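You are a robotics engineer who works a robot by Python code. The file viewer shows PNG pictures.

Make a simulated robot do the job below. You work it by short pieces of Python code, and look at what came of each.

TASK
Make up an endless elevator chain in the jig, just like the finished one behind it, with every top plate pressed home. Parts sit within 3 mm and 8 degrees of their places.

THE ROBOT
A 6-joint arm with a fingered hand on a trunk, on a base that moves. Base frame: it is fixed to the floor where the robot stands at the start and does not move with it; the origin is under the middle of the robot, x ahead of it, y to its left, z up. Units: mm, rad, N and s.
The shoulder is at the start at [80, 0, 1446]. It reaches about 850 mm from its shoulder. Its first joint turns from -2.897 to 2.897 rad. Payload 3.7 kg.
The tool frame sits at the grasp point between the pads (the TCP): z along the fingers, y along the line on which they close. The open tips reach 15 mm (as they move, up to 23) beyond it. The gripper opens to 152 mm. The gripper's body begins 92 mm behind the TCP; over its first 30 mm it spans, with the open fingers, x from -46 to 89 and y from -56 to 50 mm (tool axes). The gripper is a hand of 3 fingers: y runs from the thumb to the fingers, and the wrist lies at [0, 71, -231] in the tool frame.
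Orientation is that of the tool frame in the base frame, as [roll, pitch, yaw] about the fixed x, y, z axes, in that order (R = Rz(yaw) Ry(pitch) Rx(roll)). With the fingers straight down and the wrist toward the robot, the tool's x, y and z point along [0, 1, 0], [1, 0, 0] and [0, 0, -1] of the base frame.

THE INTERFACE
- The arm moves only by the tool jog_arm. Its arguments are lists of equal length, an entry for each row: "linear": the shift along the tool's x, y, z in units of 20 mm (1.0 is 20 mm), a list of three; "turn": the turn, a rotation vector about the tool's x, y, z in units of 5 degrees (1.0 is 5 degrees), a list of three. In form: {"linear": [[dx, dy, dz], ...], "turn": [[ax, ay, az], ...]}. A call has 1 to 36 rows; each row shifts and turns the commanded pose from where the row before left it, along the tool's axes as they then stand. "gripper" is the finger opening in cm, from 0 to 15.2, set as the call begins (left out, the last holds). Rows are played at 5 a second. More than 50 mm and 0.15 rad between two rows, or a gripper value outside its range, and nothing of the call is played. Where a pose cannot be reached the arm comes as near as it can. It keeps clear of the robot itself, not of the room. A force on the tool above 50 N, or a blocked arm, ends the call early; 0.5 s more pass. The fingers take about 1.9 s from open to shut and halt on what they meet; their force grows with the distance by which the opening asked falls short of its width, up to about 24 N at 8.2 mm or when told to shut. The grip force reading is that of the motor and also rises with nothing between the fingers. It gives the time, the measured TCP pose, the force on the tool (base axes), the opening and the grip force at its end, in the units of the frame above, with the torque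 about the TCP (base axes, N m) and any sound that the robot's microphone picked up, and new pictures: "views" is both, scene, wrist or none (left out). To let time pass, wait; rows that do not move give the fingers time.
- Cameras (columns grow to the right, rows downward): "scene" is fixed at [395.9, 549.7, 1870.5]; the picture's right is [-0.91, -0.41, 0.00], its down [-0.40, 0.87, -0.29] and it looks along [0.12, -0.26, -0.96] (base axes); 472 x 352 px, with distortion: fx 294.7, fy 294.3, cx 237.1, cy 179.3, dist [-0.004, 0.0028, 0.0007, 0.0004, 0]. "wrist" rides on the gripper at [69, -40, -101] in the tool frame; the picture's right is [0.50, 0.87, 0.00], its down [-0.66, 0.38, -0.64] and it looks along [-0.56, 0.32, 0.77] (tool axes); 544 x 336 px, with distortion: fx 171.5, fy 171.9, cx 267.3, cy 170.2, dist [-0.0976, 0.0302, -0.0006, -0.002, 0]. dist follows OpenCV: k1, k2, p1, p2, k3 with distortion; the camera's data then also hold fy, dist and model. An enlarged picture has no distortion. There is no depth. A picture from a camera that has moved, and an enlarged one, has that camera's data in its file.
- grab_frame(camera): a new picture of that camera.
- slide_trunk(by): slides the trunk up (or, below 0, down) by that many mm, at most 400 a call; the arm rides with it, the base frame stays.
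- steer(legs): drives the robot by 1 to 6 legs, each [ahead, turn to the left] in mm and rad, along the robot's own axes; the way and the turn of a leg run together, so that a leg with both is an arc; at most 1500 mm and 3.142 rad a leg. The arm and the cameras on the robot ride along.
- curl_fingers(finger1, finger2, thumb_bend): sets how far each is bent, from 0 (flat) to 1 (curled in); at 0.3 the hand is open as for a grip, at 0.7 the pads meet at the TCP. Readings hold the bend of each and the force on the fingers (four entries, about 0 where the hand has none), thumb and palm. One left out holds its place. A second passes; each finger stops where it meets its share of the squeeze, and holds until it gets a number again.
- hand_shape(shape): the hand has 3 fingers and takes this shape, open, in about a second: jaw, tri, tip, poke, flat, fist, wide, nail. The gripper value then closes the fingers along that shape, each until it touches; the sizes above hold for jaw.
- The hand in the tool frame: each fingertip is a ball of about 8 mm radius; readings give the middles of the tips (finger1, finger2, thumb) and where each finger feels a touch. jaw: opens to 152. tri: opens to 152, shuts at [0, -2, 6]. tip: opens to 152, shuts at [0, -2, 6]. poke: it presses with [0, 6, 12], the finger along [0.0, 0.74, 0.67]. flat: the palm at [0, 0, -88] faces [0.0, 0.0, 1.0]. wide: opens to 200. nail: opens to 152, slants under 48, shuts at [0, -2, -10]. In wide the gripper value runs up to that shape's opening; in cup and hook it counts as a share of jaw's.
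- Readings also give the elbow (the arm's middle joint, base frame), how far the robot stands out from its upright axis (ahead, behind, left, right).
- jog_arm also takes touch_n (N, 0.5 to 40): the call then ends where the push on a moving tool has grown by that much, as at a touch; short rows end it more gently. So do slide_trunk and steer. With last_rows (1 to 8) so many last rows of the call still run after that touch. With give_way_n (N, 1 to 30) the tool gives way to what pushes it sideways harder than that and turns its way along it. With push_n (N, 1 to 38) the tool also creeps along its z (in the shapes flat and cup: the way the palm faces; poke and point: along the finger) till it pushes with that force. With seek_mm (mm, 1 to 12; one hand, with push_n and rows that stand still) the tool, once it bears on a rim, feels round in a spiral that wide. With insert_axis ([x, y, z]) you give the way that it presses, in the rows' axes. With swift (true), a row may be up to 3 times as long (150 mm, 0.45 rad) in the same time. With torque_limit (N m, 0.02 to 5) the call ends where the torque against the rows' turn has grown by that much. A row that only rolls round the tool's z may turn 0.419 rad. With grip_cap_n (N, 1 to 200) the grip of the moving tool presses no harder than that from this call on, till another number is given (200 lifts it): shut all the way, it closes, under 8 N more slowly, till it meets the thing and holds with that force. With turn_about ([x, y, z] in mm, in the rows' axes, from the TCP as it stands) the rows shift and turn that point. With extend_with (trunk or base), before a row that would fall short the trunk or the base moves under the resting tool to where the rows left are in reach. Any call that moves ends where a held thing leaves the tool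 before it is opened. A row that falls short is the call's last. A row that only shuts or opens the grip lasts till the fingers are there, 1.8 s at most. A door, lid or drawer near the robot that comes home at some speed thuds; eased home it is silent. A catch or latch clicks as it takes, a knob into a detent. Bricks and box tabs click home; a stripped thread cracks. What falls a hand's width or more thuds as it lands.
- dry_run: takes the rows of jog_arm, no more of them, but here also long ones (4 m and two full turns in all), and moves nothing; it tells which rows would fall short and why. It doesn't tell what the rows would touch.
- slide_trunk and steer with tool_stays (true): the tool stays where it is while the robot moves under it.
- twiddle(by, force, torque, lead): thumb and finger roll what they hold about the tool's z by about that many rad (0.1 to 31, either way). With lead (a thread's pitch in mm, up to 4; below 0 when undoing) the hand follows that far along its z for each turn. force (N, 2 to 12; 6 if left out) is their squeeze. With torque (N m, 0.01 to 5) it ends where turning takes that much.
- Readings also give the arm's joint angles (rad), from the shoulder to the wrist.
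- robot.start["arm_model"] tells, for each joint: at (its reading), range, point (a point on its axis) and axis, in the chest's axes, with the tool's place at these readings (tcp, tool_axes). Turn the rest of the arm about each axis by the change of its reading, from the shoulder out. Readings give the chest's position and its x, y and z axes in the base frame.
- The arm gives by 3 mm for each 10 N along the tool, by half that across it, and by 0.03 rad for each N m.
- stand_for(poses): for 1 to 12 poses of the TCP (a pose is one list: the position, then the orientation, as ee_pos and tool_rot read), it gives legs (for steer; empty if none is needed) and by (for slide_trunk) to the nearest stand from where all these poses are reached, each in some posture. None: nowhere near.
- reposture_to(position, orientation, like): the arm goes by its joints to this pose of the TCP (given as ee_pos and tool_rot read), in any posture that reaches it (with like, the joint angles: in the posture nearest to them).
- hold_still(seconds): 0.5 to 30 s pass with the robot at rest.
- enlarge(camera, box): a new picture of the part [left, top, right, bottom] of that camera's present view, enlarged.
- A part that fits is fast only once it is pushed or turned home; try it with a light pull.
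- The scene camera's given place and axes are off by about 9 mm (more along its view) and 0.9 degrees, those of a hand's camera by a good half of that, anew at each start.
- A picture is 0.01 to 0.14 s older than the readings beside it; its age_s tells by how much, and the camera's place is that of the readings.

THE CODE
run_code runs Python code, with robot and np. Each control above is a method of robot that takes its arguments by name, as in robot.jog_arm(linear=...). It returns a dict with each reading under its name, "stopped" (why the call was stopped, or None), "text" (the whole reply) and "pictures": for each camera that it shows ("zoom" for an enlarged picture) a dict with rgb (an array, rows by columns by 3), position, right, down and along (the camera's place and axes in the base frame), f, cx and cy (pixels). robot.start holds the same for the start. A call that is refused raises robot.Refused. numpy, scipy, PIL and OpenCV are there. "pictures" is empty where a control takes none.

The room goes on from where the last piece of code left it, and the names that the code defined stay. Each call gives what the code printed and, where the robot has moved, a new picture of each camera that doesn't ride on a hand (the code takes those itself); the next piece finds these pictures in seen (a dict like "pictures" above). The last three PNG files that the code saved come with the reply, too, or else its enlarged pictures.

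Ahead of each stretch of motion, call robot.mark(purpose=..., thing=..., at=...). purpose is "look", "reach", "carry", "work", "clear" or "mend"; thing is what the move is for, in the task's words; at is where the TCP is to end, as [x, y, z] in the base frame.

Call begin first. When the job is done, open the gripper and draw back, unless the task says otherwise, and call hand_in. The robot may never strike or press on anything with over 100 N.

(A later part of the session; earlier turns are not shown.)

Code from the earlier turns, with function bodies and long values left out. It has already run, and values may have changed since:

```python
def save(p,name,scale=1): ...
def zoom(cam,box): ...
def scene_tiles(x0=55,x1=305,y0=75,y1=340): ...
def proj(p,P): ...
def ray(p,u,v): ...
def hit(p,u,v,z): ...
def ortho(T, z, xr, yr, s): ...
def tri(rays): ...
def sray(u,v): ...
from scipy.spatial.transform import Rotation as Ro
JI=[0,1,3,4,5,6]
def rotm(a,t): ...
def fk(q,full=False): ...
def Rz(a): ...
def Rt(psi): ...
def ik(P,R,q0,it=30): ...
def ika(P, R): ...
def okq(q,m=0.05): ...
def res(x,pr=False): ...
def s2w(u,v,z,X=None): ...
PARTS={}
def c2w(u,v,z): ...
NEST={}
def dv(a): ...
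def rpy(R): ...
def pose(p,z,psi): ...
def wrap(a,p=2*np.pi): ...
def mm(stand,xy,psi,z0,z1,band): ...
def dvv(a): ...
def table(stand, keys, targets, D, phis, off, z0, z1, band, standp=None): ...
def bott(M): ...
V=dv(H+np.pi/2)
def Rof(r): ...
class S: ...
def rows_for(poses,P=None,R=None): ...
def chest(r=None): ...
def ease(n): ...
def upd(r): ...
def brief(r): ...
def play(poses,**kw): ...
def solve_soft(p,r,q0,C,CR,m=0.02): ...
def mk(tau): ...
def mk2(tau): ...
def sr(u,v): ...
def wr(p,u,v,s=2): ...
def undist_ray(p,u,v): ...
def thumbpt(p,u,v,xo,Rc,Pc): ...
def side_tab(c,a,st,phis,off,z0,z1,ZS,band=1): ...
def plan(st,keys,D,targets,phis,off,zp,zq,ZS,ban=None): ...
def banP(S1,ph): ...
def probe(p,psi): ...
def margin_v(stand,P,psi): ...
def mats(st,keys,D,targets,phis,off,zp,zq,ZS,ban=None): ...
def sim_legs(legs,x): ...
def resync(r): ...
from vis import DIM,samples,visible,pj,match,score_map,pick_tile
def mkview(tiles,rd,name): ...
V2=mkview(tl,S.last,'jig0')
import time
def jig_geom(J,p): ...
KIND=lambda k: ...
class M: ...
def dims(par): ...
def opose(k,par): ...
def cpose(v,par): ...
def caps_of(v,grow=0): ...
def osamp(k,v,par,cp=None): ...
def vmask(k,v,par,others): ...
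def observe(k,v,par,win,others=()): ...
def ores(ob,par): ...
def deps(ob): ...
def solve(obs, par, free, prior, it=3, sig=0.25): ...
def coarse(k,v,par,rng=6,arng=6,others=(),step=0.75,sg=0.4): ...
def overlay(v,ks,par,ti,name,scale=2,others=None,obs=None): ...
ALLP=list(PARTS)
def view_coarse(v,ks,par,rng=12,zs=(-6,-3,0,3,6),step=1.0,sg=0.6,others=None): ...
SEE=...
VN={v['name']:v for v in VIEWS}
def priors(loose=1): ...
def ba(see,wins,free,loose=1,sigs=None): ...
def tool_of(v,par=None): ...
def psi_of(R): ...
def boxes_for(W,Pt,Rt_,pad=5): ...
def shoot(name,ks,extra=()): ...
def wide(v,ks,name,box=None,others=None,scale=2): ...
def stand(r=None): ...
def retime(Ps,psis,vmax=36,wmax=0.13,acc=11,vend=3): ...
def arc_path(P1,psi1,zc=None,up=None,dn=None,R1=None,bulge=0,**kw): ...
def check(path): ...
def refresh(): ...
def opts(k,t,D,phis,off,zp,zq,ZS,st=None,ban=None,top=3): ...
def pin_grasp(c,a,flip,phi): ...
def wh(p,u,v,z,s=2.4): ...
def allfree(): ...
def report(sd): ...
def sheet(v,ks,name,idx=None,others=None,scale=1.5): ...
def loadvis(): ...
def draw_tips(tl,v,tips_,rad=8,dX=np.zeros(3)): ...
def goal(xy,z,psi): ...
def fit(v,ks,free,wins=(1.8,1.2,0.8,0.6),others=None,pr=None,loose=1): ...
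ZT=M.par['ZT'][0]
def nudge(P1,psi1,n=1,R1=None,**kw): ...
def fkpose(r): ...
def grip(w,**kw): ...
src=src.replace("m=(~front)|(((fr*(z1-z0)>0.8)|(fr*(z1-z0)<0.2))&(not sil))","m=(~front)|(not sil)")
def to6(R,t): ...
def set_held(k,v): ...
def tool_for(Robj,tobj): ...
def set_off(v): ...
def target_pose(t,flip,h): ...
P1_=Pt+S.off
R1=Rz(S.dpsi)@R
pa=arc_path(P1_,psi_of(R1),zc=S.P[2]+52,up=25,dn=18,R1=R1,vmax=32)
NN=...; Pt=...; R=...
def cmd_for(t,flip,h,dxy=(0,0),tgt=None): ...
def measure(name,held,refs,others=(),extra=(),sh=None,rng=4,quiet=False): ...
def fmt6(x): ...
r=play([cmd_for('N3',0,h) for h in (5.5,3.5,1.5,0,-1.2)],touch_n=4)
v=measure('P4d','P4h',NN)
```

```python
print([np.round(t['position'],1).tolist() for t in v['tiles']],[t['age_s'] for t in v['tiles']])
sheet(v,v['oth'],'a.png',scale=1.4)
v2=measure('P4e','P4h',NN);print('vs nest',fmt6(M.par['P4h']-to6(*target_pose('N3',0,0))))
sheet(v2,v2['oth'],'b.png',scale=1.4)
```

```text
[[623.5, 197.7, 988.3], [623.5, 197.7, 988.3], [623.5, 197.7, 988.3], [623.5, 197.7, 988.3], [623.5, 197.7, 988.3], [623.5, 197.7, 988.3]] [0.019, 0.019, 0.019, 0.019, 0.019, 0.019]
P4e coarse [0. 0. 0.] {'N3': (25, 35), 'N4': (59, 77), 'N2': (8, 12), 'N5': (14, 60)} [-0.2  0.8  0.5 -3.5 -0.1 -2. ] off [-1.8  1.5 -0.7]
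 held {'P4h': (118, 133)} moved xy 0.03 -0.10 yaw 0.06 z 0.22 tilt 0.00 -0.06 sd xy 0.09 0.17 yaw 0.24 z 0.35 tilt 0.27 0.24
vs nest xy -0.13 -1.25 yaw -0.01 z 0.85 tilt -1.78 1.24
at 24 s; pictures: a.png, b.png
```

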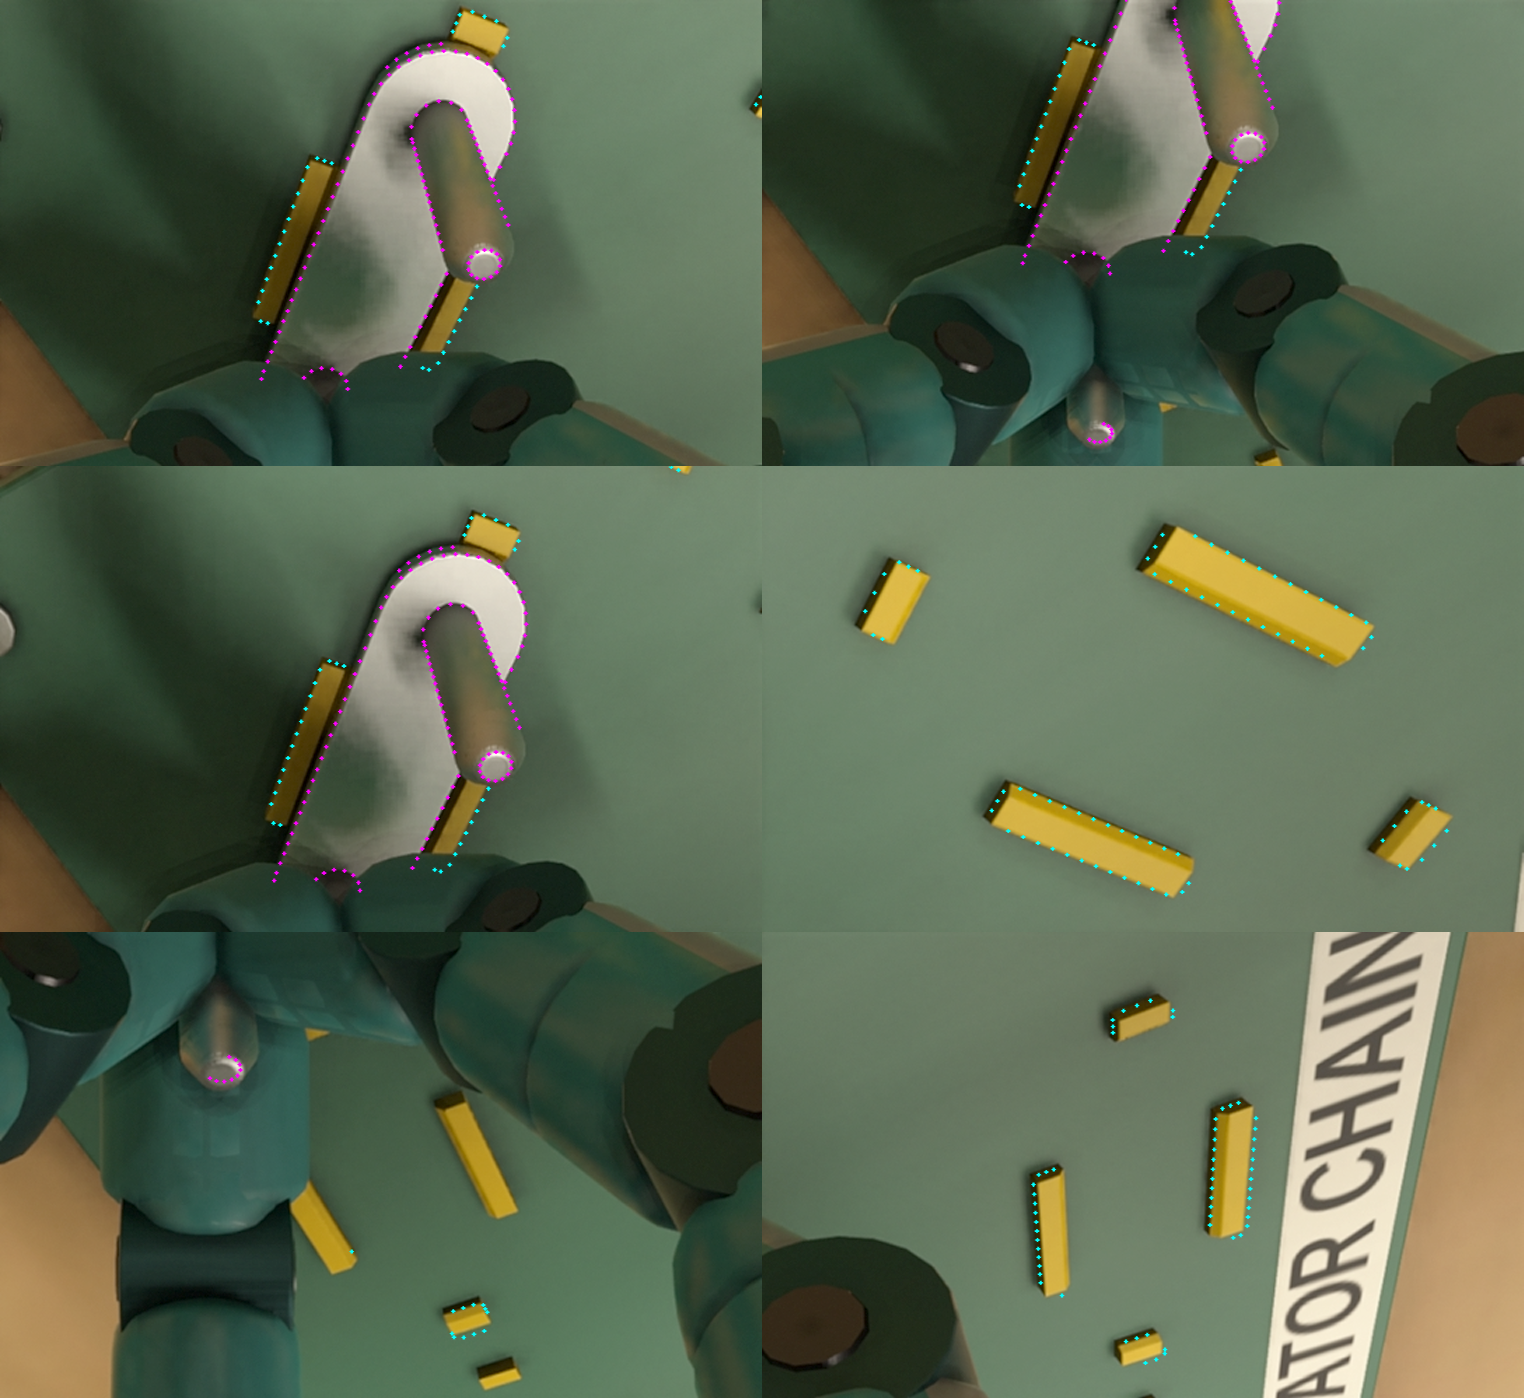

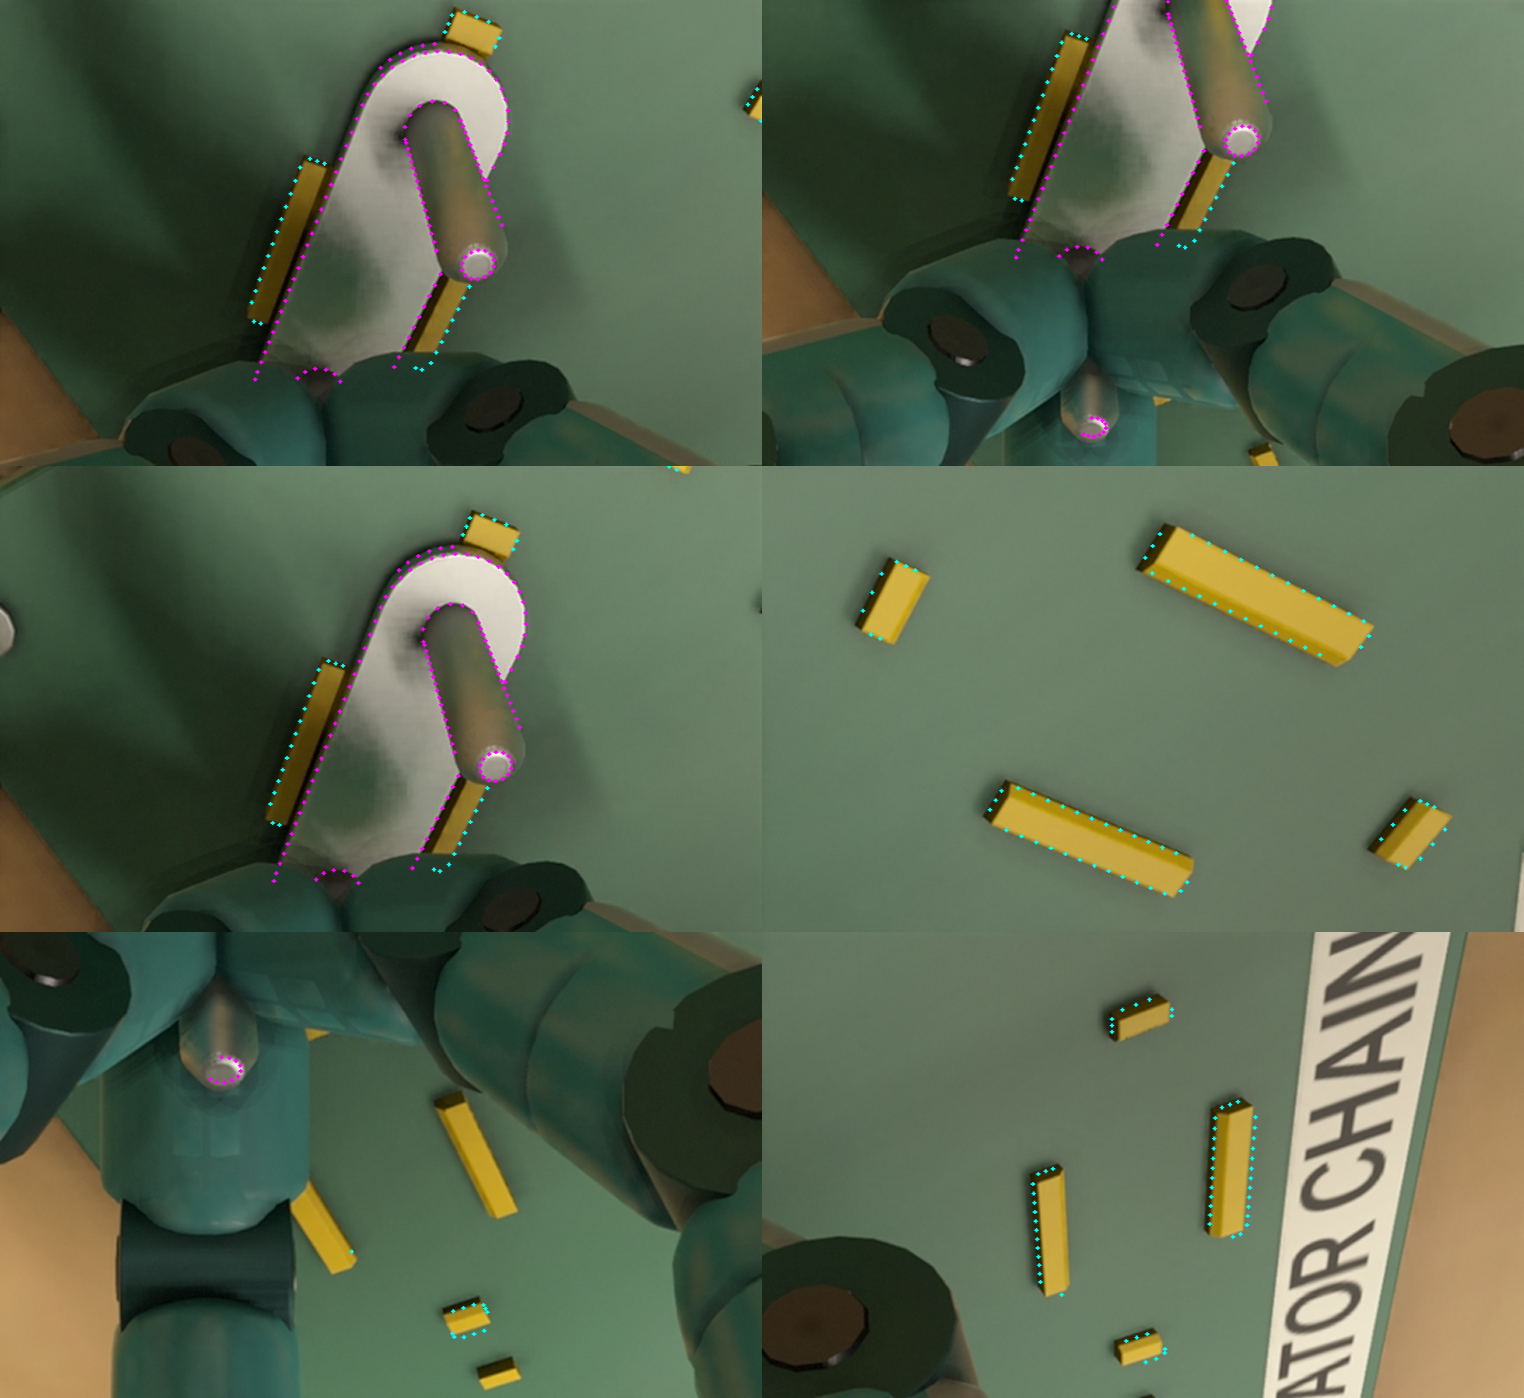

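```python
src=open('vis.py').read()
src=src.replace("""    for ty,cx,cy,a,b,z0,z1 in prims(kind,D):
        c=np.array([cx,cy])
        if ty=='stad':""","""    for ty,cx,cy,a,b,z0,z1 in prims(kind,D):
        c=np.array([cx,cy])
        if kind=='N':
            u=c/np.linalg.norm(c);w=np.array([-u[1],u[0]]);hl=max(a,b);hw=D['bw']/2;k=12 if hl>5 else 4
            s=((np.arange(k)+.8)/(k+.6)*2-1)*hl;tn=lambda n:[-n[1],n[0],0]
            add(np.c_[c+u*hw+s[:,None]*w,0*s+z1],tn(u),True,0)
            sl=((cam[:2]-c)@u)/(cam[2]-z1);hid=sl*D['cd']>D['cw']
            add(np.c_[c-u*hw+s[:,None]*w,0*s+z1-D['cd']],tn(-u),not(sl*D['cd']>0.6*D['cw']),0)
            add(np.c_[c-u*(hw-D['cw'])+s[:,None]*w,0*s+z1],tn(-u),hid,0)
            e=np.array([-0.1,0.25,0.6])*hw
            for sg in(-1,1): add(np.c_[c+e[:,None]*u+sg*hl*w,0*e+z1],tn(sg*w),True,0)
            continue
        if ty=='stad':""")
src=src.replace("def match(tiles,Rc,oc,W,T,win,thr=3.):","def match(tiles,Rc,oc,W,T,win,thr=3.,pol=0):")
src=src.replace("g=np.linalg.norm(pr[:,2:]-pr[:,:-2],axis=2);s=s[1:-1]","g=np.linalg.norm(pr[:,2:]-pr[:,:-2],axis=2) if not pol else np.maximum(0,pol*(pr[:,2:]-pr[:,:-2])@np.array([1.2,0.5,-0.3]));s=s[1:-1]")
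src=src.replace("        if ty=='hole': continue\n","        if ty=='hole' or kind=='N': continue\n")
open('vis.py','w').write(src);loadvis()
DIM.update(cw=1.0,cd=1.2);M.par['d_cw']=np.array([1.0]);M.par['d_cd']=np.array([1.2])
POL=1
def observe(k,v,par,win,others=()):
    W,T,Mk,G=vmask(k,v,par,others);Rc,oc=cpose(v,par);idx=np.where(Mk)[0]
    if len(idx)==0: return None
    N,wt,ti,FU=match(v['tiles'],Rc,oc,W[idx],T[idx],win,pol=POL if k[0]=='N' else 0);ok=wt>0
    return dict(k=k,v=v,idx=idx[ok],N=N[ok],wt=wt[ok],ti=ti[ok],FU=FU[ok],nvis=int((ti>=0).sum()))
def deps(ob):
    k=ob['k'];d=['X','v_'+ob['v']['name']]+(['J','ZJ'] if k[0]=='N' else [k,'ZT','ZR'])
    return d+['d_'+x for x in {'P':'p r t pr ph ch ptr','I':'p ih it ir rr hr','T':'p r tt thr','R':'p r tt thr fh ft fw','N':'p bw bh bl bs gs ge cw cd'}[KIND(k)].split()]
for POL in (1,-1):
    o=observe('N4',V2,M.par,0.8);print(POL,len(o['idx']),o['wt'].mean())
```

```text
1 88 1.0
-1 3 0.4919176228841146
at 24 s; pictures: none, as the robot has not moved
```

```python
POL=1
OCC={}
def ba(see,wins,free,loose=1):
    for win in wins:
        obs=[observe(k,VN[n],M.par,win*(1.5 if n=='scene' else 1),ks+OCC.get(n,[])) for n,ks in see.items() for k in ks];obs=[o for o in obs if o and len(o['idx'])>8]
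        sd=solve(obs,M.par,free,priors(loose),it=2,sig=max(0.15,win/3))
    return obs,sd
M.par['P4e']=M.par['P4h'].copy();M.par['P4p']=M.par['P4h']+[1,1.5,0,7,0,0]
SEE['P4g2']=['P4','I2','I1'];SEE['P4p']=NN;OCC['P4p']=['P4p'];SEE['P4e']=NN;OCC['P4e']=['P4e']
t0=time.time();obs,sd=ba(SEE,[1.2,0.9,0.7,0.5],allfree(),1);report(sd);print(time.time()-t0)
print({k:round(float(x),2) for k,x in dims(M.par).items()})
print([(o['v']['name'],o['k'],int((np.abs(ores(o,M.par))<0.15).sum()),o['nvis']) for o in obs if o['v']['name']!='scene'])
v=VN['P4e'];p0=M.par['P4h'].copy();p0[3]=M.par['ZJ'][0]+0.7;M.par['P4h']=p0.copy()
print(fit(v,['P4h'],['P4h'],pr={'P4h':(p0,[4,4,.1,2,.05,.05])})[0]);print('vs nest',fmt6(M.par['P4h']-to6(*target_pose('N3',0,0))))
sheet(v,v['oth'],'b.png',[0,3,4,5],scale=1.4)
```

```text
X [-1.95, -3.54, -2.76, 1.99, 13.1, 2.83] [0.46, 2.15, 2.52, 1.18, 1.76, 1.92]
ZT [851.49] [3.31]
ZJ [858.69] [3.46]
ZR [860.3] [3.31]
J [576.27, 351.04, -1.41] [0.76, 0.77, 0.0]
v_scene [4.56, 4.72, 4.24, -14.0, -4.0, -0.05] [1.27, 1.36, 3.77, 0.75, 0.58, 2.11]
v_jig0 [-0.29, -0.41, -0.66, -0.62, -0.44, 0.37] [0.51, 0.5, 0.37, 1.28, 1.29, 1.15]
v_tuck [0.43, 0.68, 0.09, 0.84, 0.82, 0.01] [0.72, 0.71, 0.34, 1.19, 1.2, 1.14]
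v_start [0.07, -0.05, -0.9, 0.87, 0.54, 1.82] [0.66, 0.66, 0.46, 1.91, 1.75, 1.2]
v_P4h [-1.02, 0.27, 0.25, 0.63, 0.42, -0.1] [0.41, 0.41, 0.33, 1.24, 1.22, 1.17]
v_P4g2 [0.7, -0.25, 0.45, 1.03, 0.94, -1.05] [0.42, 0.42, 0.36, 1.46, 1.37, 1.19]
v_P4p [0.42, -0.53, 0.47, 0.94, 1.47, 0.94] [0.45, 0.43, 0.37, 1.6, 1.52, 1.27]
v_P4e [-0.37, 0.24, 0.28, 0.27, -1.34, -0.48] [0.45, 0.43, 0.38, 1.61, 1.55, 1.29]
d_p [41.24] [0.09]
24.504486560821533
{'p': 41.24, 'r': 9.35, 't': 2.52, 'pr': 3.54, 'ph': 36.11, 'ch': 4.5, 'ptr': 1.58, 'ih': 25.58, 'it': 2.57, 'ir': 9.49, 'rr': 8.33, 'hr': 3.85, 'thr': 3.8, 'tt': 2.7, 'fh': 28.23, 'ft': 3.38, 'fw': 19.11, 'bw': 3.98, 'bh': 3.0, 'bl': 24.05, 'bs': 6.09, 'gs': 12.03, 'ge': 32.67, 'cw': 0.66, 'cd': 1.18}
[('jig0', 'N1', 76, 83), ('jig0', 'N2', 81, 88), ('jig0', 'N3', 83, 88), ('jig0', 'N4', 88, 88), ('jig0', 'N5', 84, 88), ('jig0', 'N7', 53, 60), ('jig0', 'S1', 127, 174), ('jig0', 'Y', 144, 175), ('jig0', 'S2', 138, 151), ('tuck', 'S3', 77, 157), ('tuck', 'S2', 89, 176), ('tuck', 'S1', 68, 177), ('tuck', 'Y', 49, 121), ('tuck', 'I3', 222, 294), ('tuck', 'P4o', 165, 221), ('tuck', 'I2', 189, 299), ('tuck', 'N4', 10, 88), ('tuck', 'N5', 53, 88), ('tuck', 'N6', 46, 88), ('tuck', 'N7', 37, 88), ('tuck', 'P6', 121, 227), ('tuck', 'R3', 112, 260), ('tuck', 'R2', 96, 239), ('tuck', 'I5', 122, 335), ('start', 'P4o', 152, 218), ('start', 'I2', 132, 203), ('start', 'I3', 38, 69), ('P4h', 'P4', 138, 179), ('P4h', 'I2', 81, 126), ('P4h', 'I1', 248, 321), ('P4h', 'P3', 95, 149), ('P4h', 'N4', 85, 88), ('P4h', 'N3', 76, 76), ('P4h', 'N2', 88, 88), ('P4g2', 'P4', 124, 164), ('P4g2', 'I2', 185, 245), ('P4g2', 'I1', 242, 340), ('P4p', 'N3', 43, 51), ('P4p', 'N4', 84, 84), ('P4p', 'N2', 22, 22), ('P4p', 'N5', 76, 76), ('P4e', 'N3', 28, 39), ('P4e', 'N4',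 84, 84), ('P4e', 'N2', 15, 15), ('P4e', 'N5', 68, 68)]
{'P4h': (118, 134)}
vs nest xy -0.15 -1.30 yaw 0.05 z 2.15 tilt -1.67 1.21
at 24 s; pictures: b.png
```

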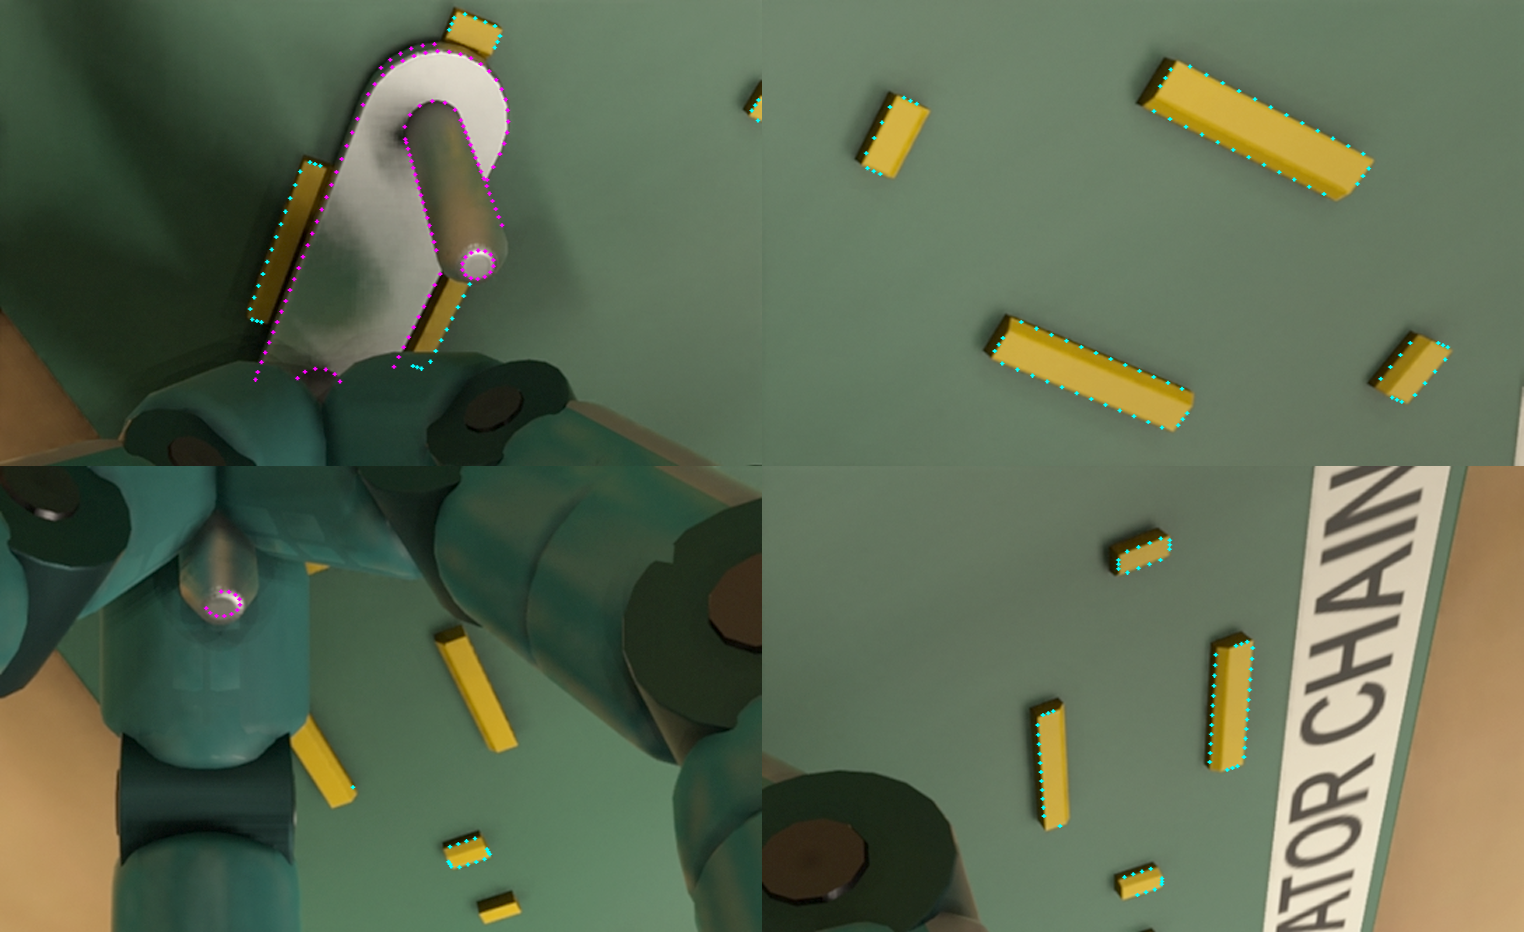

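```python
M.par['ZJ'][0]+=M.par['d_bh'][0]-2.3;M.par['d_bh'][0]=2.3;DIM['bh']=2.3
ZT=M.par['ZT'][0];ZJ=M.par['ZJ'][0];HP=M.par['d_p'][0]/2;refresh()
QL=[]
def play(poses,**kw):
    L,T=rows_for(poses)
    r=robot.jog_arm(linear=L,turn=T,**kw);upd(r);P0=S.P.copy()
    if r['stopped']: S.P,S.R=fkpose(r)
    else:
        S.P,S.R=poses[-1][0].copy(),poses[-1][1].copy()
        C,CR=chest(r);qc=ika(CR.T@(S.P-C),CR.T@S.R)
        if qc is not None: QL.append(dict(dq=(np.array(r['joint angles'])-qc)[JI],dp=fkpose(r)[0]-S.P,mv=S.P-P0,F=r['contact_force']))
    return r
def brief(r):
    R=Rof(r);print('t',r['clock'],'fk-cmd',(fkpose(r)[0]-S.P).round(1),'F',r['contact_force'],'w',r['grip_width'],'g',r['grasp_force'],'stop',r['stopped'],'cmd',S.P.round(1),'psi %.1f'%np.degrees(psi_of(S.R)),'zs',r['chest position'][2],[l for l in r['text'].split('\n') if any(w in l for w in('sound','click','thud','short','felt'))])
brief(S.last)
P0=S.P.copy();R0=S.R.copy()
r=play([(P0+[0.15,0.8,0.6],R0),(P0+[0.15,1.3,0.3],R0),(P0+[0.15,1.3,0.0],R0)]);brief(r)
v=measure('P4f','P4h',NN);print('vs nest',fmt6(M.par['P4h']-to6(*target_pose('N3',0,0))))
sheet(v,v['oth'],'a.png',[0],scale=2)
```

```text
t 24.2 fk-cmd [1.4 0.2 0.9] F [0.9, 1.1, 2.5] w 2.7 g 16.6 stop None cmd [638.3 278.5 887.3] psi 134.3 zs 1474.4 []
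t 25.3 fk-cmd [ 0.2 -1.1  0.4] F [0.4, -0.4, 2.4] w 2.7 g 16.2 stop None cmd [638.5 279.8 887.3] psi 134.3 zs 1474.3 []
P4f coarse [ 0.  0. -2.] {'N3': (37, 54), 'N4': (84, 84), 'N2': (15, 15), 'N5': (75, 75)} [-0.3 -0.3  0.8  1.9 -0.6 -0. ] off [-1.1  2.1 -0.6]
 held {'P4h': (125, 137)} moved xy 0.51 -0.26 yaw 0.17 z 0.41 tilt -0.31 -0.85 sd xy 0.08 0.17 yaw 0.24 z 0.36 tilt 0.27 0.24
vs nest xy -0.15 -0.82 yaw 0.31 z 1.23 tilt -1.93 0.35
at 25 s; pictures: scene, a.png
```

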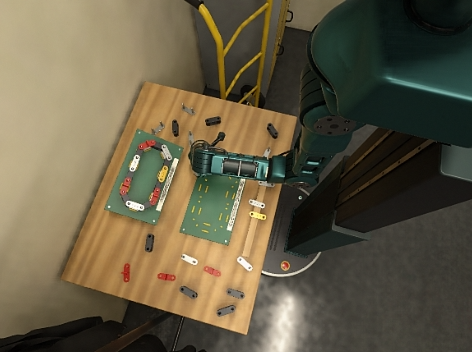

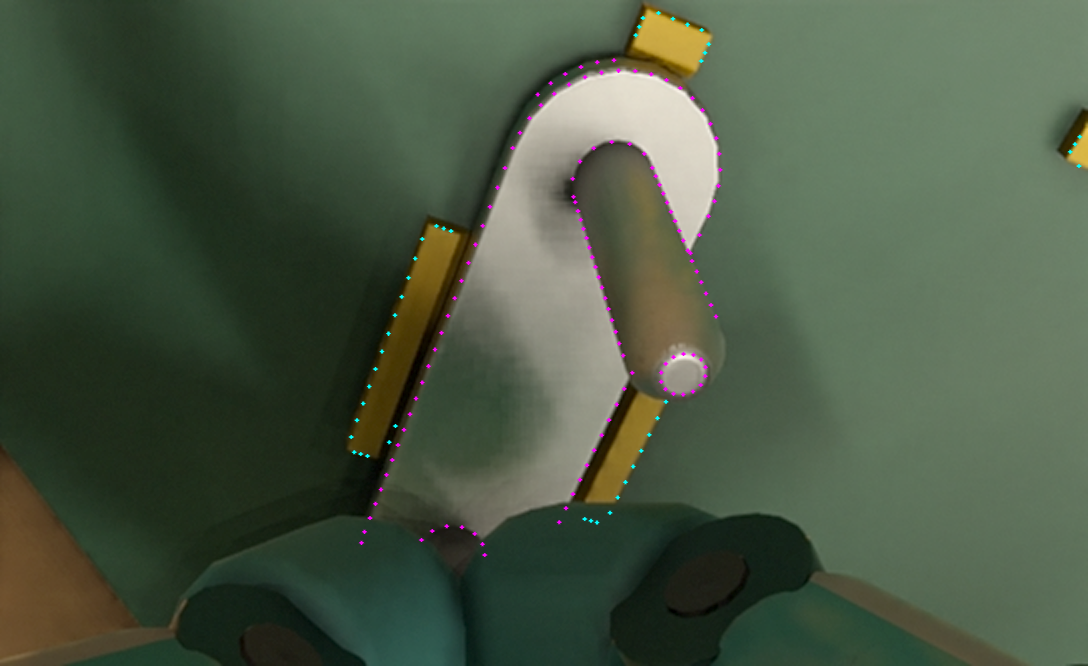

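```python
robot.mark(purpose='clear',thing='pin link',at=(S.P+[0,0,35]).tolist())
r=grip(1.9);brief(r)
v=shoot('P4r',['P4h','N4','N5','N2']);oth=NN+['P4h']
print(fit(v,NN,['v_P4r'],loose=2,others=oth)[0]);p0=to6(*target_pose('N3',0,0));M.par['P4h']=p0.copy()
print(fit(v,['P4h'],['P4h'],pr={'P4h':(p0,[4,4,.1,2,.05,.05])})[0]);print('vs nest',fmt6(M.par['P4h']-p0));set_off(v)
sheet(v,oth,'a.png',[0,1],scale=2)
```

```text
t 26.4 fk-cmd [ 0.3 -0.3 -0.5] F [-0.1, -0.8, -0.2] w 19.2 g 0.0 stop None cmd [638.5 279.8 887.3] psi 134.3 zs 1474.3 []
{'N3': (32, 37), 'N4': (84, 84), 'N2': (38, 38), 'N5': (52, 56)}
{'P4h': (151, 166)}
vs nest xy 0.31 -0.18 yaw 0.29 z 0.38 tilt -0.43 -0.40
at 26 s; pictures: scene, a.png
```

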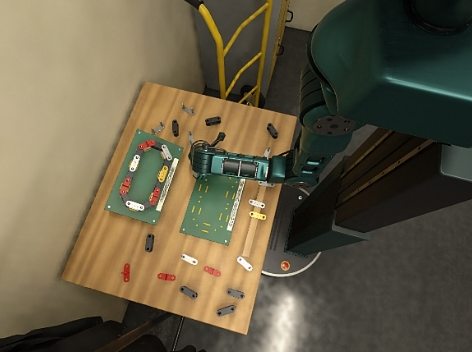

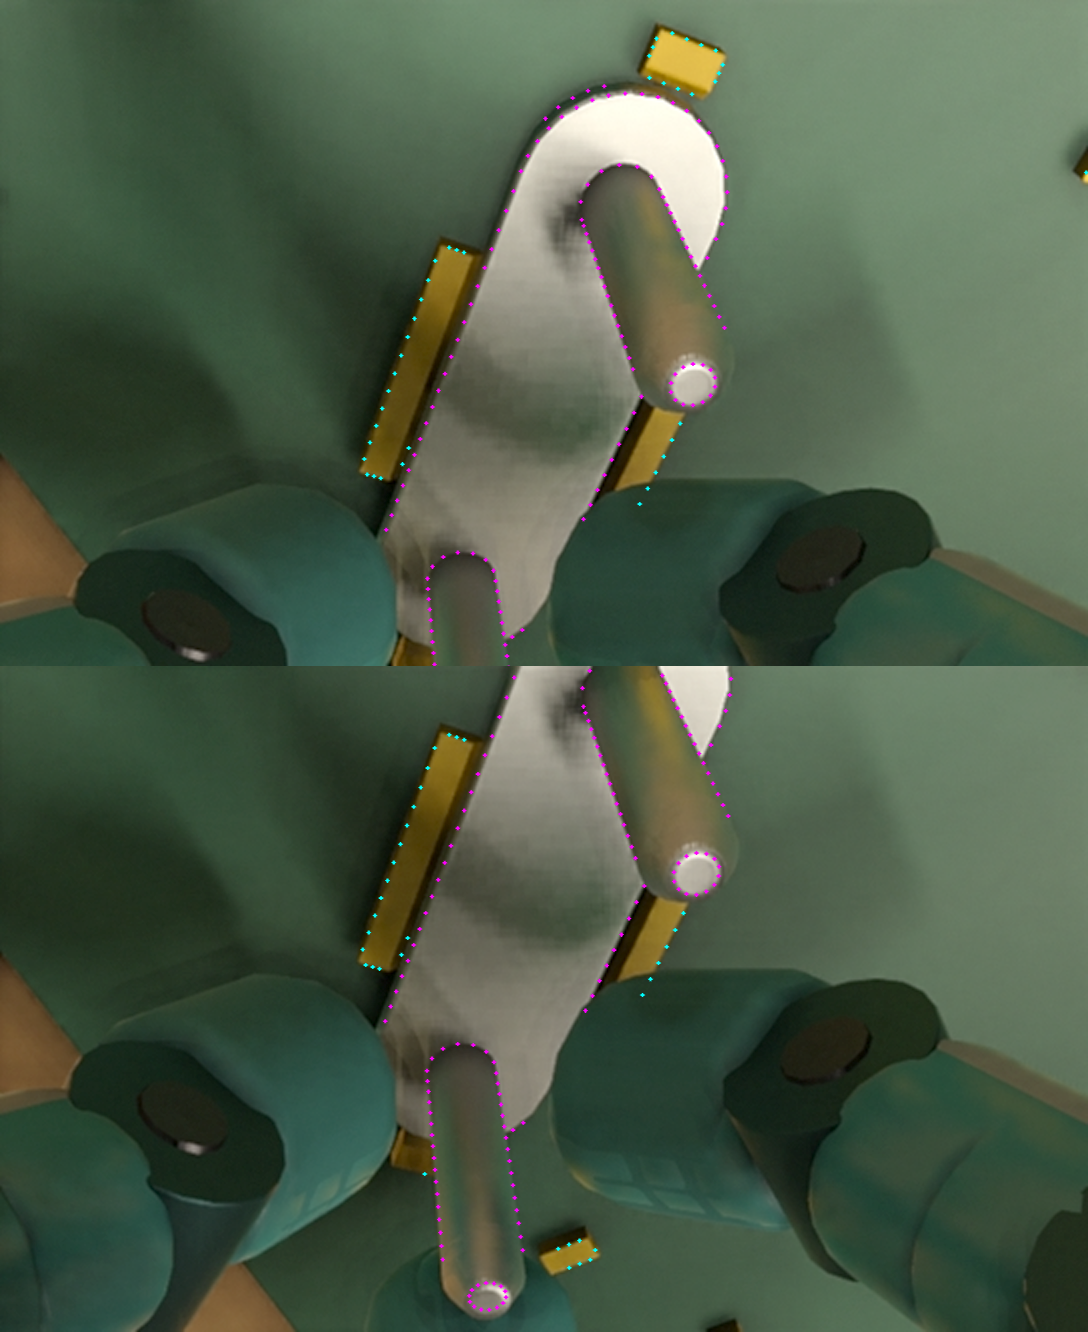

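```python
PLACED=[]
def set_placed(k,x):
    M.par[k]=x.copy()
    if k not in PLACED: PLACED.append(k)
x=M.par['P4h'].copy();x[3]=ZJ;x[4:]=0;set_placed('PN3',x)
LOOSE=[k for k in ALLP if k!='P4']
def hand_caps(P,R,w):
    r=w/2+8;out=[]
    for a in np.radians([30,150,270]):
        u=np.array([np.cos(a),np.sin(a),0]);z=np.array([0,0,1.])
        tip=u*r+z*6;kn=u*(54+(r-26)*0.5)+z*(-47);dip=u*(37+(r-26)*0.9)+z*(-19);ba=u*36+z*-100
        for p,q,rr in((tip,dip,9.5),(dip,kn,10.5),(kn,ba,11.5)): out.append((P+R@p,P+R@q,rr))
    out.append((P+R@[0,0,-125.],P+R@[0,5,-140.],52));out.append((P+R@[72,-41,-104.],P+R@[80,-46,-116.],17));out.append((P+R@[0,20,-170.],P+R@[0,71,-231.],50))
    return out
def capd(Q,a,b):
    ab=b-a;t=np.clip(((Q-a)@ab)/(ab@ab),0,1);return np.linalg.norm(Q-a-t[...,None]*ab,axis=-1)
c0=np.array([761,231,876.]);c1=np.array([914,256,949.]);Vv=np.r_[V,0];nb=np.cross(c1-c0,Vv);nb/=np.linalg.norm(nb)
g=np.array([(a,b) for a in np.linspace(0,1,25) for b in np.linspace(0,300,40)]);BOARD=c0+g[:,:1]*(c1-c0)+g[:,1:]*Vv
ch=(g[:,0]>0.1)&(g[:,0]<0.92)&(g[:,1]>17)&(g[:,1]<283);BOARD=np.vstack([BOARD,BOARD[ch]+nb*36,BOARD-[0,0,8],[[845,292,983]],[[838,286,983]]])
def obj_pts(k):
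    R,t=opose(k,M.par);return samples(KIND(k),dims(M.par),np.array([60,60,200.]))[0][::2]@R.T+t
def clearance(P,R,w,skip=()):
    caps=hand_caps(P,R,w);out={}
    for k,Q in [('board',BOARD)]+[(k,obj_pts(k)) for k in LOOSE+PLACED if k not in skip and np.linalg.norm(M.par[k][:2]-P[:2])<130]:
        out[k]=round(float(min((capd(Q,a,b)-r).min() for a,b,r in caps)),1)
    return {k:x for k,x in out.items() if x<25}
print({k:(M.par[k][:2].round(),np.degrees(M.par[k][2]).round()) for k in ('P1','P2','P3')})
st=stand()
for flip,phs in ((1,range(-60,6,10)),(0,list(range(90,126,10))+list(range(175,206,5)))):
    for ph in phs:
        xy,psi=pin_grasp(*PARTS['P1'],flip,ph)
        m=[min(margin_v(st[:3]+(zs,),np.r_[xy,z],psi)[0] for z in(881,925)).round(2) for zs in(1340,1370,1400,1440,1474)]
        mq={t:max(min(margin_v(st,np.r_[pin_grasp(*NEST[t],f,ph)[0],z],pin_grasp(*NEST[t],f,ph)[1])[0] if 0<wrap(pin_grasp(*NEST[t],f,ph)[1]-0.4) else -1 for z in(889,935)) for f in(0,1)) for t in('N1','N2','N6','N7')}
        print(flip,ph,round(np.degrees(psi)),np.array(m),clearance(np.r_[xy,881],Rt(psi),19,['P1']),{t:round(float(x),2) for t,x in mq.items()})
```

```text
{'P1': (array([894., 197.]), np.float64(68.0)), 'P2': (array([825.,  76.]), np.float64(176.0)), 'P3': (array([759., 184.]), np.float64(122.0))}
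1 -60 98 [ 0.28  0.23  0.09 -0.12 -0.3 ] {'board': 2.2} {'N1': 0.12, 'N2': 0.25, 'N6': -0.07, 'N7': -0.46}
1 -50 108 [ 0.35  0.33  0.19 -0.01 -0.2 ] {'board': 7.0} {'N1': 0.22, 'N2': 0.36, 'N6': 0.03, 'N7': -0.46}
1 -40 118 [ 0.42  0.44  0.29  0.08 -0.11] {'board': -0.2} {'N1': 0.33, 'N2': 0.48, 'N6': 0.14, 'N7': -0.44}
1 -30 128 [ 0.49  0.53  0.39  0.17 -0.02] {'board': -7.2} {'N1': 0.44, 'N2': 0.42, 'N6': 0.25, 'N7': -0.41}
1 -20 138 [0.55 0.59 0.47 0.25 0.05] {'board': -9.0} {'N1': 0.54, 'N2': 0.34, 'N6': 0.37, 'N7': -0.36}
1 -10 148 [0.37 0.41 0.45 0.31 0.11] {'board': -8.3} {'N1': 0.61, 'N2': 0.28, 'N6': 0.32, 'N7': -0.3}
1 0 158 [0.19 0.22 0.24 0.29 0.16] {'board': -9.2} {'N1': 0.51, 'N2': 0.2, 'N6': 0.26, 'N7': -0.23}
0 90 68 [ 0.06  0.05 -0.09 -0.28 -0.47] {'board': 19.0, 'I1': 19.5} {'N1': -0.12, 'N2': 0.02, 'N6': -0.27, 'N7': 0.55}
0 100 78 [ 0.13  0.15  0.02 -0.18 -0.37] {'board': 24.4, 'I1': 22.8} {'N1': -0.03, 'N2': 0.12, 'N6': -0.18, 'N7': 0.46}
0 110 88 [ 0.2   0.26  0.12 -0.08 -0.27] {'I1': 23.3} {'N1': 0.07, 'N2': 0.23, 'N6': -0.09, 'N7': -0.45}
0 120 98 [ 0.28  0.35  0.23  0.02 -0.17] {'I1': 20.2} {'N1': 0.18, 'N2': 0.34, 'N6': 0.01, 'N7': -0.48}
0 175 153 [0.2  0.23 0.25 0.29 0.24] {'board': 12.0, 'I1': 12.5} {'N1': 0.41, 'N2': 0.12, 'N6': 0.03, 'N7': -0.33}
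0 180 158 [0.11 0.13 0.15 0.18 0.22] {'board': 11.7, 'I1': 12.8} {'N1': 0.37, 'N2': -0.0, 'N6': -0.01, 'N7': -0.3}
0 185 163 [0.02 0.03 0.05 0.07 0.09] {'board': 11.7, 'I1': 13.3} {'N1': 0.26, 'N2': -0.13, 'N6': -0.06, 'N7': -0.26}
0 190 168 [-0.07 -0.06 -0.06 -0.05 -0.04] {'board': 12.2, 'I1': 14.2} {'N1': 0.14, 'N2': -0.02, 'N6': -0.11, 'N7': -0.22}
0 195 173 [-0.12 -0.12 -0.12 -0.12 -0.11] {'board': 13.2, 'I1': 15.3} {'N1': -0.43, 'N2': -0.48, 'N6': -0.46, 'N7': -0.18}
0 200 178 [-0.03 -0.02 -0.01  0.    0.02] {'board': 14.8, 'I1': 16.6} {'N1': -0.44, 'N2': -0.48, 'N6': -0.48, 'N7': -0.14}
0 205 183 [0.06 0.07 0.09 0.12 0.15] {'board': 16.6, 'I1': 18.0} {'N1': -0.45, 'N2': -0.47, 'N6': -0.5, 'N7': -0.09}
at 26 s; pictures: none, as the robot has not moved
```

```python
PC=np.array([0.6,0.7,0])
def near(xy,d,skip=()):
    ks=[k for k in LOOSE+PLACED if k not in skip and np.linalg.norm(M.par[k][:2]-xy)<d];return sorted(ks,key=lambda k:np.linalg.norm(M.par[k][:2]-xy))
def locate(k,name=None,rng=7,refs=()):
    oth=near(M.par[k][:2],110,[k]);v=shoot(name or k+'a',[k]+list(refs));n='v_'+v['name'];x0=M.par[k].copy()
    M.par[k]+=coarse(k,v,M.par,rng,6,others=oth)
    q=fit(v,[k]+list(refs),[k,n],others=oth+list(refs))[0];Pt,R=set_off(v);v['oth']=[k]+oth
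    d=M.par[k]-x0;print(v['name'],q,'moved',d[:2].round(1),np.degrees(d[2]).round(1),'view',(M.par[n]*[1,1,1,1e3,1e3,1e3]).round(1),'off',S.off.round(1),np.degrees(S.dpsi).round(2))
    return v,q[k][0]/max(1,q[k][1])
def pin_pose(k,flip,phi,h=0):
    xy,psi=pin_grasp(M.par[k][:2],M.par[k][2],flip,phi);return np.r_[xy,ZT+30+h]-Rt(psi)@PC,psi
def go_hover(P,psi,thing,w,zc=None,up=26,dn=0,h=30,**kw):
    P1,ps=P+S.off+[0,0,h],psi+S.dpsi;zc=max(zc or 0,S.P[2]+up+10,P1[2])
    pa=arc_path(P1,ps,zc=zc,up=up,dn=dn,vend=2,**kw)
    cl=[clearance(p,r_,max(w*10,19)) for p,r_ in pa[3:]];bad=min([min(c.values()) for c in cl if c]+[99]);print('clear',bad)
    if not check(pa) or bad<2: return None
    robot.mark(purpose='reach',thing=thing,at=(P+S.off).tolist())
    r=play(pa,gripper=w,views='wrist');brief(r);save(r['pictures']['wrist'],'b.png',2);return r
r=go_hover(*pin_pose('P1',0,175),'pin link',1.9,zc=945,bulge=0) 
if r:
    v,q=locate('P1');sheet(v,v['oth'],'a.png',scale=1.6)
```

```text
clear 11.5
rows 14 margin 0.35 end 0.37 every row is in reach
t 29.7 fk-cmd [-0.1  0.6 -0.6] F [-0.1, 0.6, -0.1] w 19.4 g 0.0 stop None cmd [886.7 180.  912. ] psi 153.3 zs 1474.3 []
P1a {'P1': (102, 130)} moved [0.9 1. ] -0.1 view [ 0.  -0.  -0.3  0.1  0.6 -0. ] off [-0.2  1.  -0.1] 0.03
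at 30 s; pictures: scene, b.png, a.png
```

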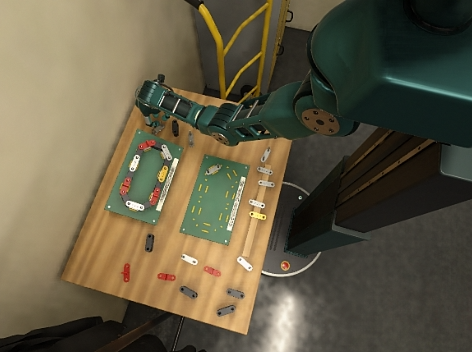

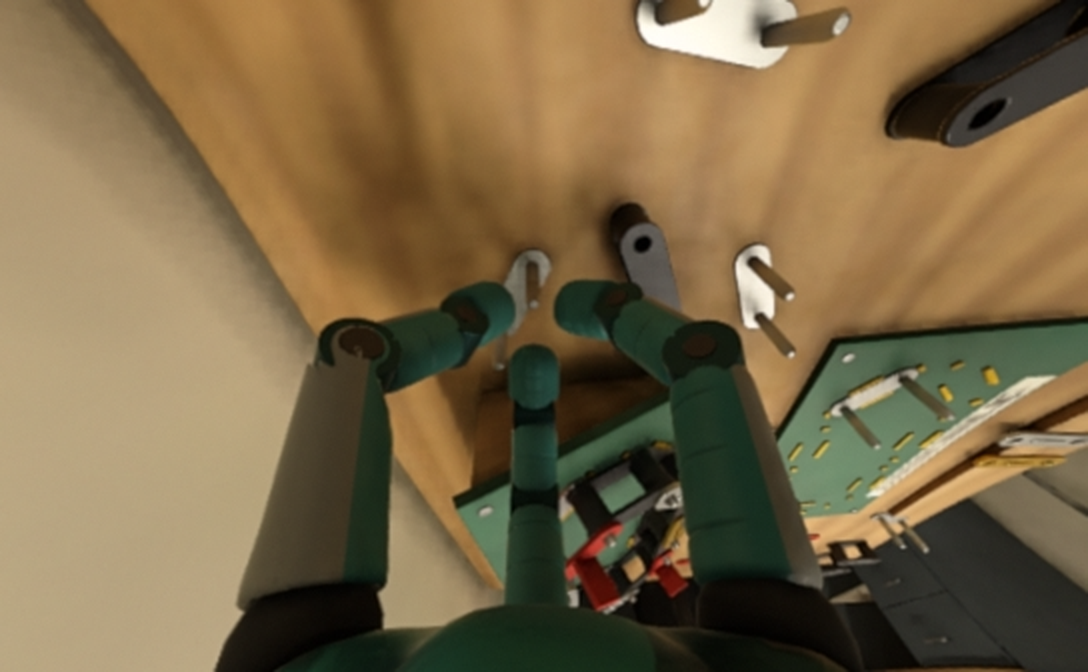

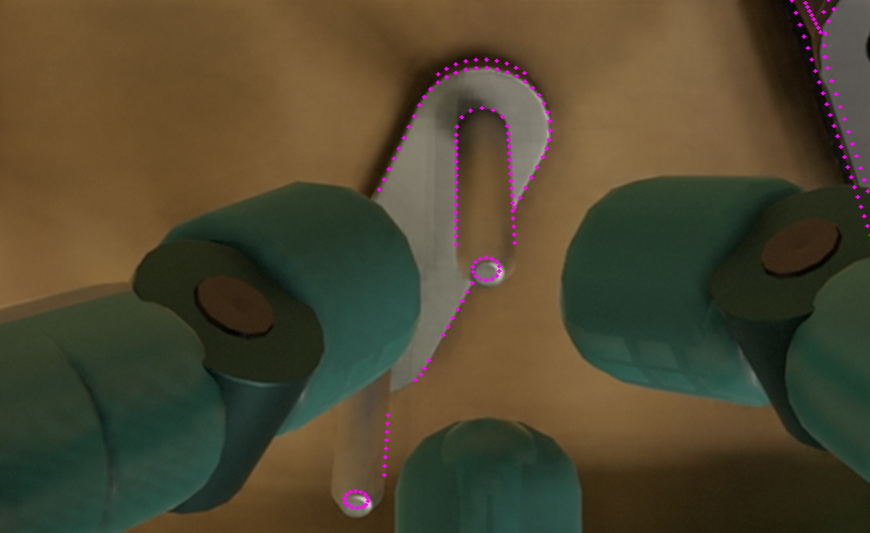

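```python
def descend(P,psi,R=None,vmax=14,**kw):
    P1=P+S.off;R1=Rz(S.dpsi)@(Rt(psi) if R is None else R);P0=S.P.copy();R0=S.R.copy();w=Ro.from_matrix(R1@R0.T).as_rotvec();h=P0[2]-P1[2]
    n=max(2,int(np.ceil(abs(h)/vmax*1.5)));t=np.arange(1,n+1)/n;z=1-(1-t)**1.5*(1+0.9*t);z=np.clip(z,0,1);lat=np.clip(t*2.2,0,1)
    return play([(np.r_[P0[:2]+(P1-P0)[:2]*a,P0[2]-h*b],Ro.from_rotvec(w*a).as_matrix()@R0) for a,b in zip(lat,z)],**kw)
def relook(k,name):
    oth=near(M.par[k][:2],110,[k]);v=shoot(name,[k]);n='v_'+v['name']
    d=view_coarse(v,[k],M.par,3,(-1.5,0,1.5),step=0.75,sg=0.4,others=[k]+oth);M.par[n][:3]-=d
    q=fit(v,[k],[n],wins=(1.2,0.8,0.6),loose=1.5,others=[k]+oth)[0];Pt,R=set_off(v);v['oth']=[k]+oth;return v,Pt,R,q
def after_grip(k,v,tilt0=(0,0)):
    h=k+'h';R,t=opose(k,M.par);p0=to6(R,t);M.par[h]=p0.copy();v2=shoot(k+'c',[h]);n='v_'+v2['name']
    Rc,oc=cpose(v,M.par);Rn,on=cpose(v2,M.par);M.par[n]=np.r_[oc-on,Ro.from_matrix(Rc@Rn.T).as_rotvec()]
    oth=near(M.par[k][:2],110,[k])
    q,sd=fit(v2,[h],[h],wins=(2,1.5,1,0.7,0.5),pr={h:(p0,[3,3,.1,0.7,.05,.05])},others=[h]+oth);set_held(h,v2);set_off(v2);v2['oth']=[h]
    print(' gripped',q,fmt6(M.par[h]-p0),'sd',fmt6(sd[h]));LOOSE.remove(k) if k in LOOSE else None
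    return v2
def grasp_pin(k,flip,phi):
    P,psi=pin_pose(k,flip,phi);r=descend(P,psi);brief(r)
    v,Pt,R,q=relook(k,k+'g');e=P-Pt;print(q,'err',e.round(2),np.degrees(wrap(psi-psi_of(R))).round(2))
    if np.hypot(*e[:2])>3.5: return v
    if np.hypot(*e[:2])>1.3:
        r=nudge(P+S.off,psi+S.dpsi);v,Pt,R,q=relook(k,k+'g');print(' nudged, err',(P-Pt).round(2))
    r=grip(0,grip_cap_n=16);brief(r);print(r['finger forces'])
    return after_grip(k,v)
v=grasp_pin('P1',0,175);sheet(v,v['oth'],'a.png',scale=1.6)
```

```text
t 30.9 fk-cmd [ 1.1  0.2 -1.3] F [-0.1, 0.3, 0.3] w 19.4 g 0.1 stop None cmd [888.  180.  881.3] psi 153.2 zs 1474.3 []
{'P1': (96, 132)} err [-0.88 -0.71  2.31] 0.02
t 32.4 fk-cmd [ 0.4  0.2 -1.6] F [-1.4, 0.0, -0.3] w 2.7 g 16.0 stop None cmd [888.  180.  881.3] psi 153.2 zs 1474.3 []
[15.1, 14.6, 0.0, 0.0, 13.8, 0.0]
 gripped {'P1h': (38, 54)} xy 1.21 1.77 yaw 2.53 z 0.03 tilt 1.91 -2.88 sd xy 0.27 0.36 yaw 0.55 z 0.68 tilt 0.73 0.83
at 32 s; pictures: scene, a.png
```

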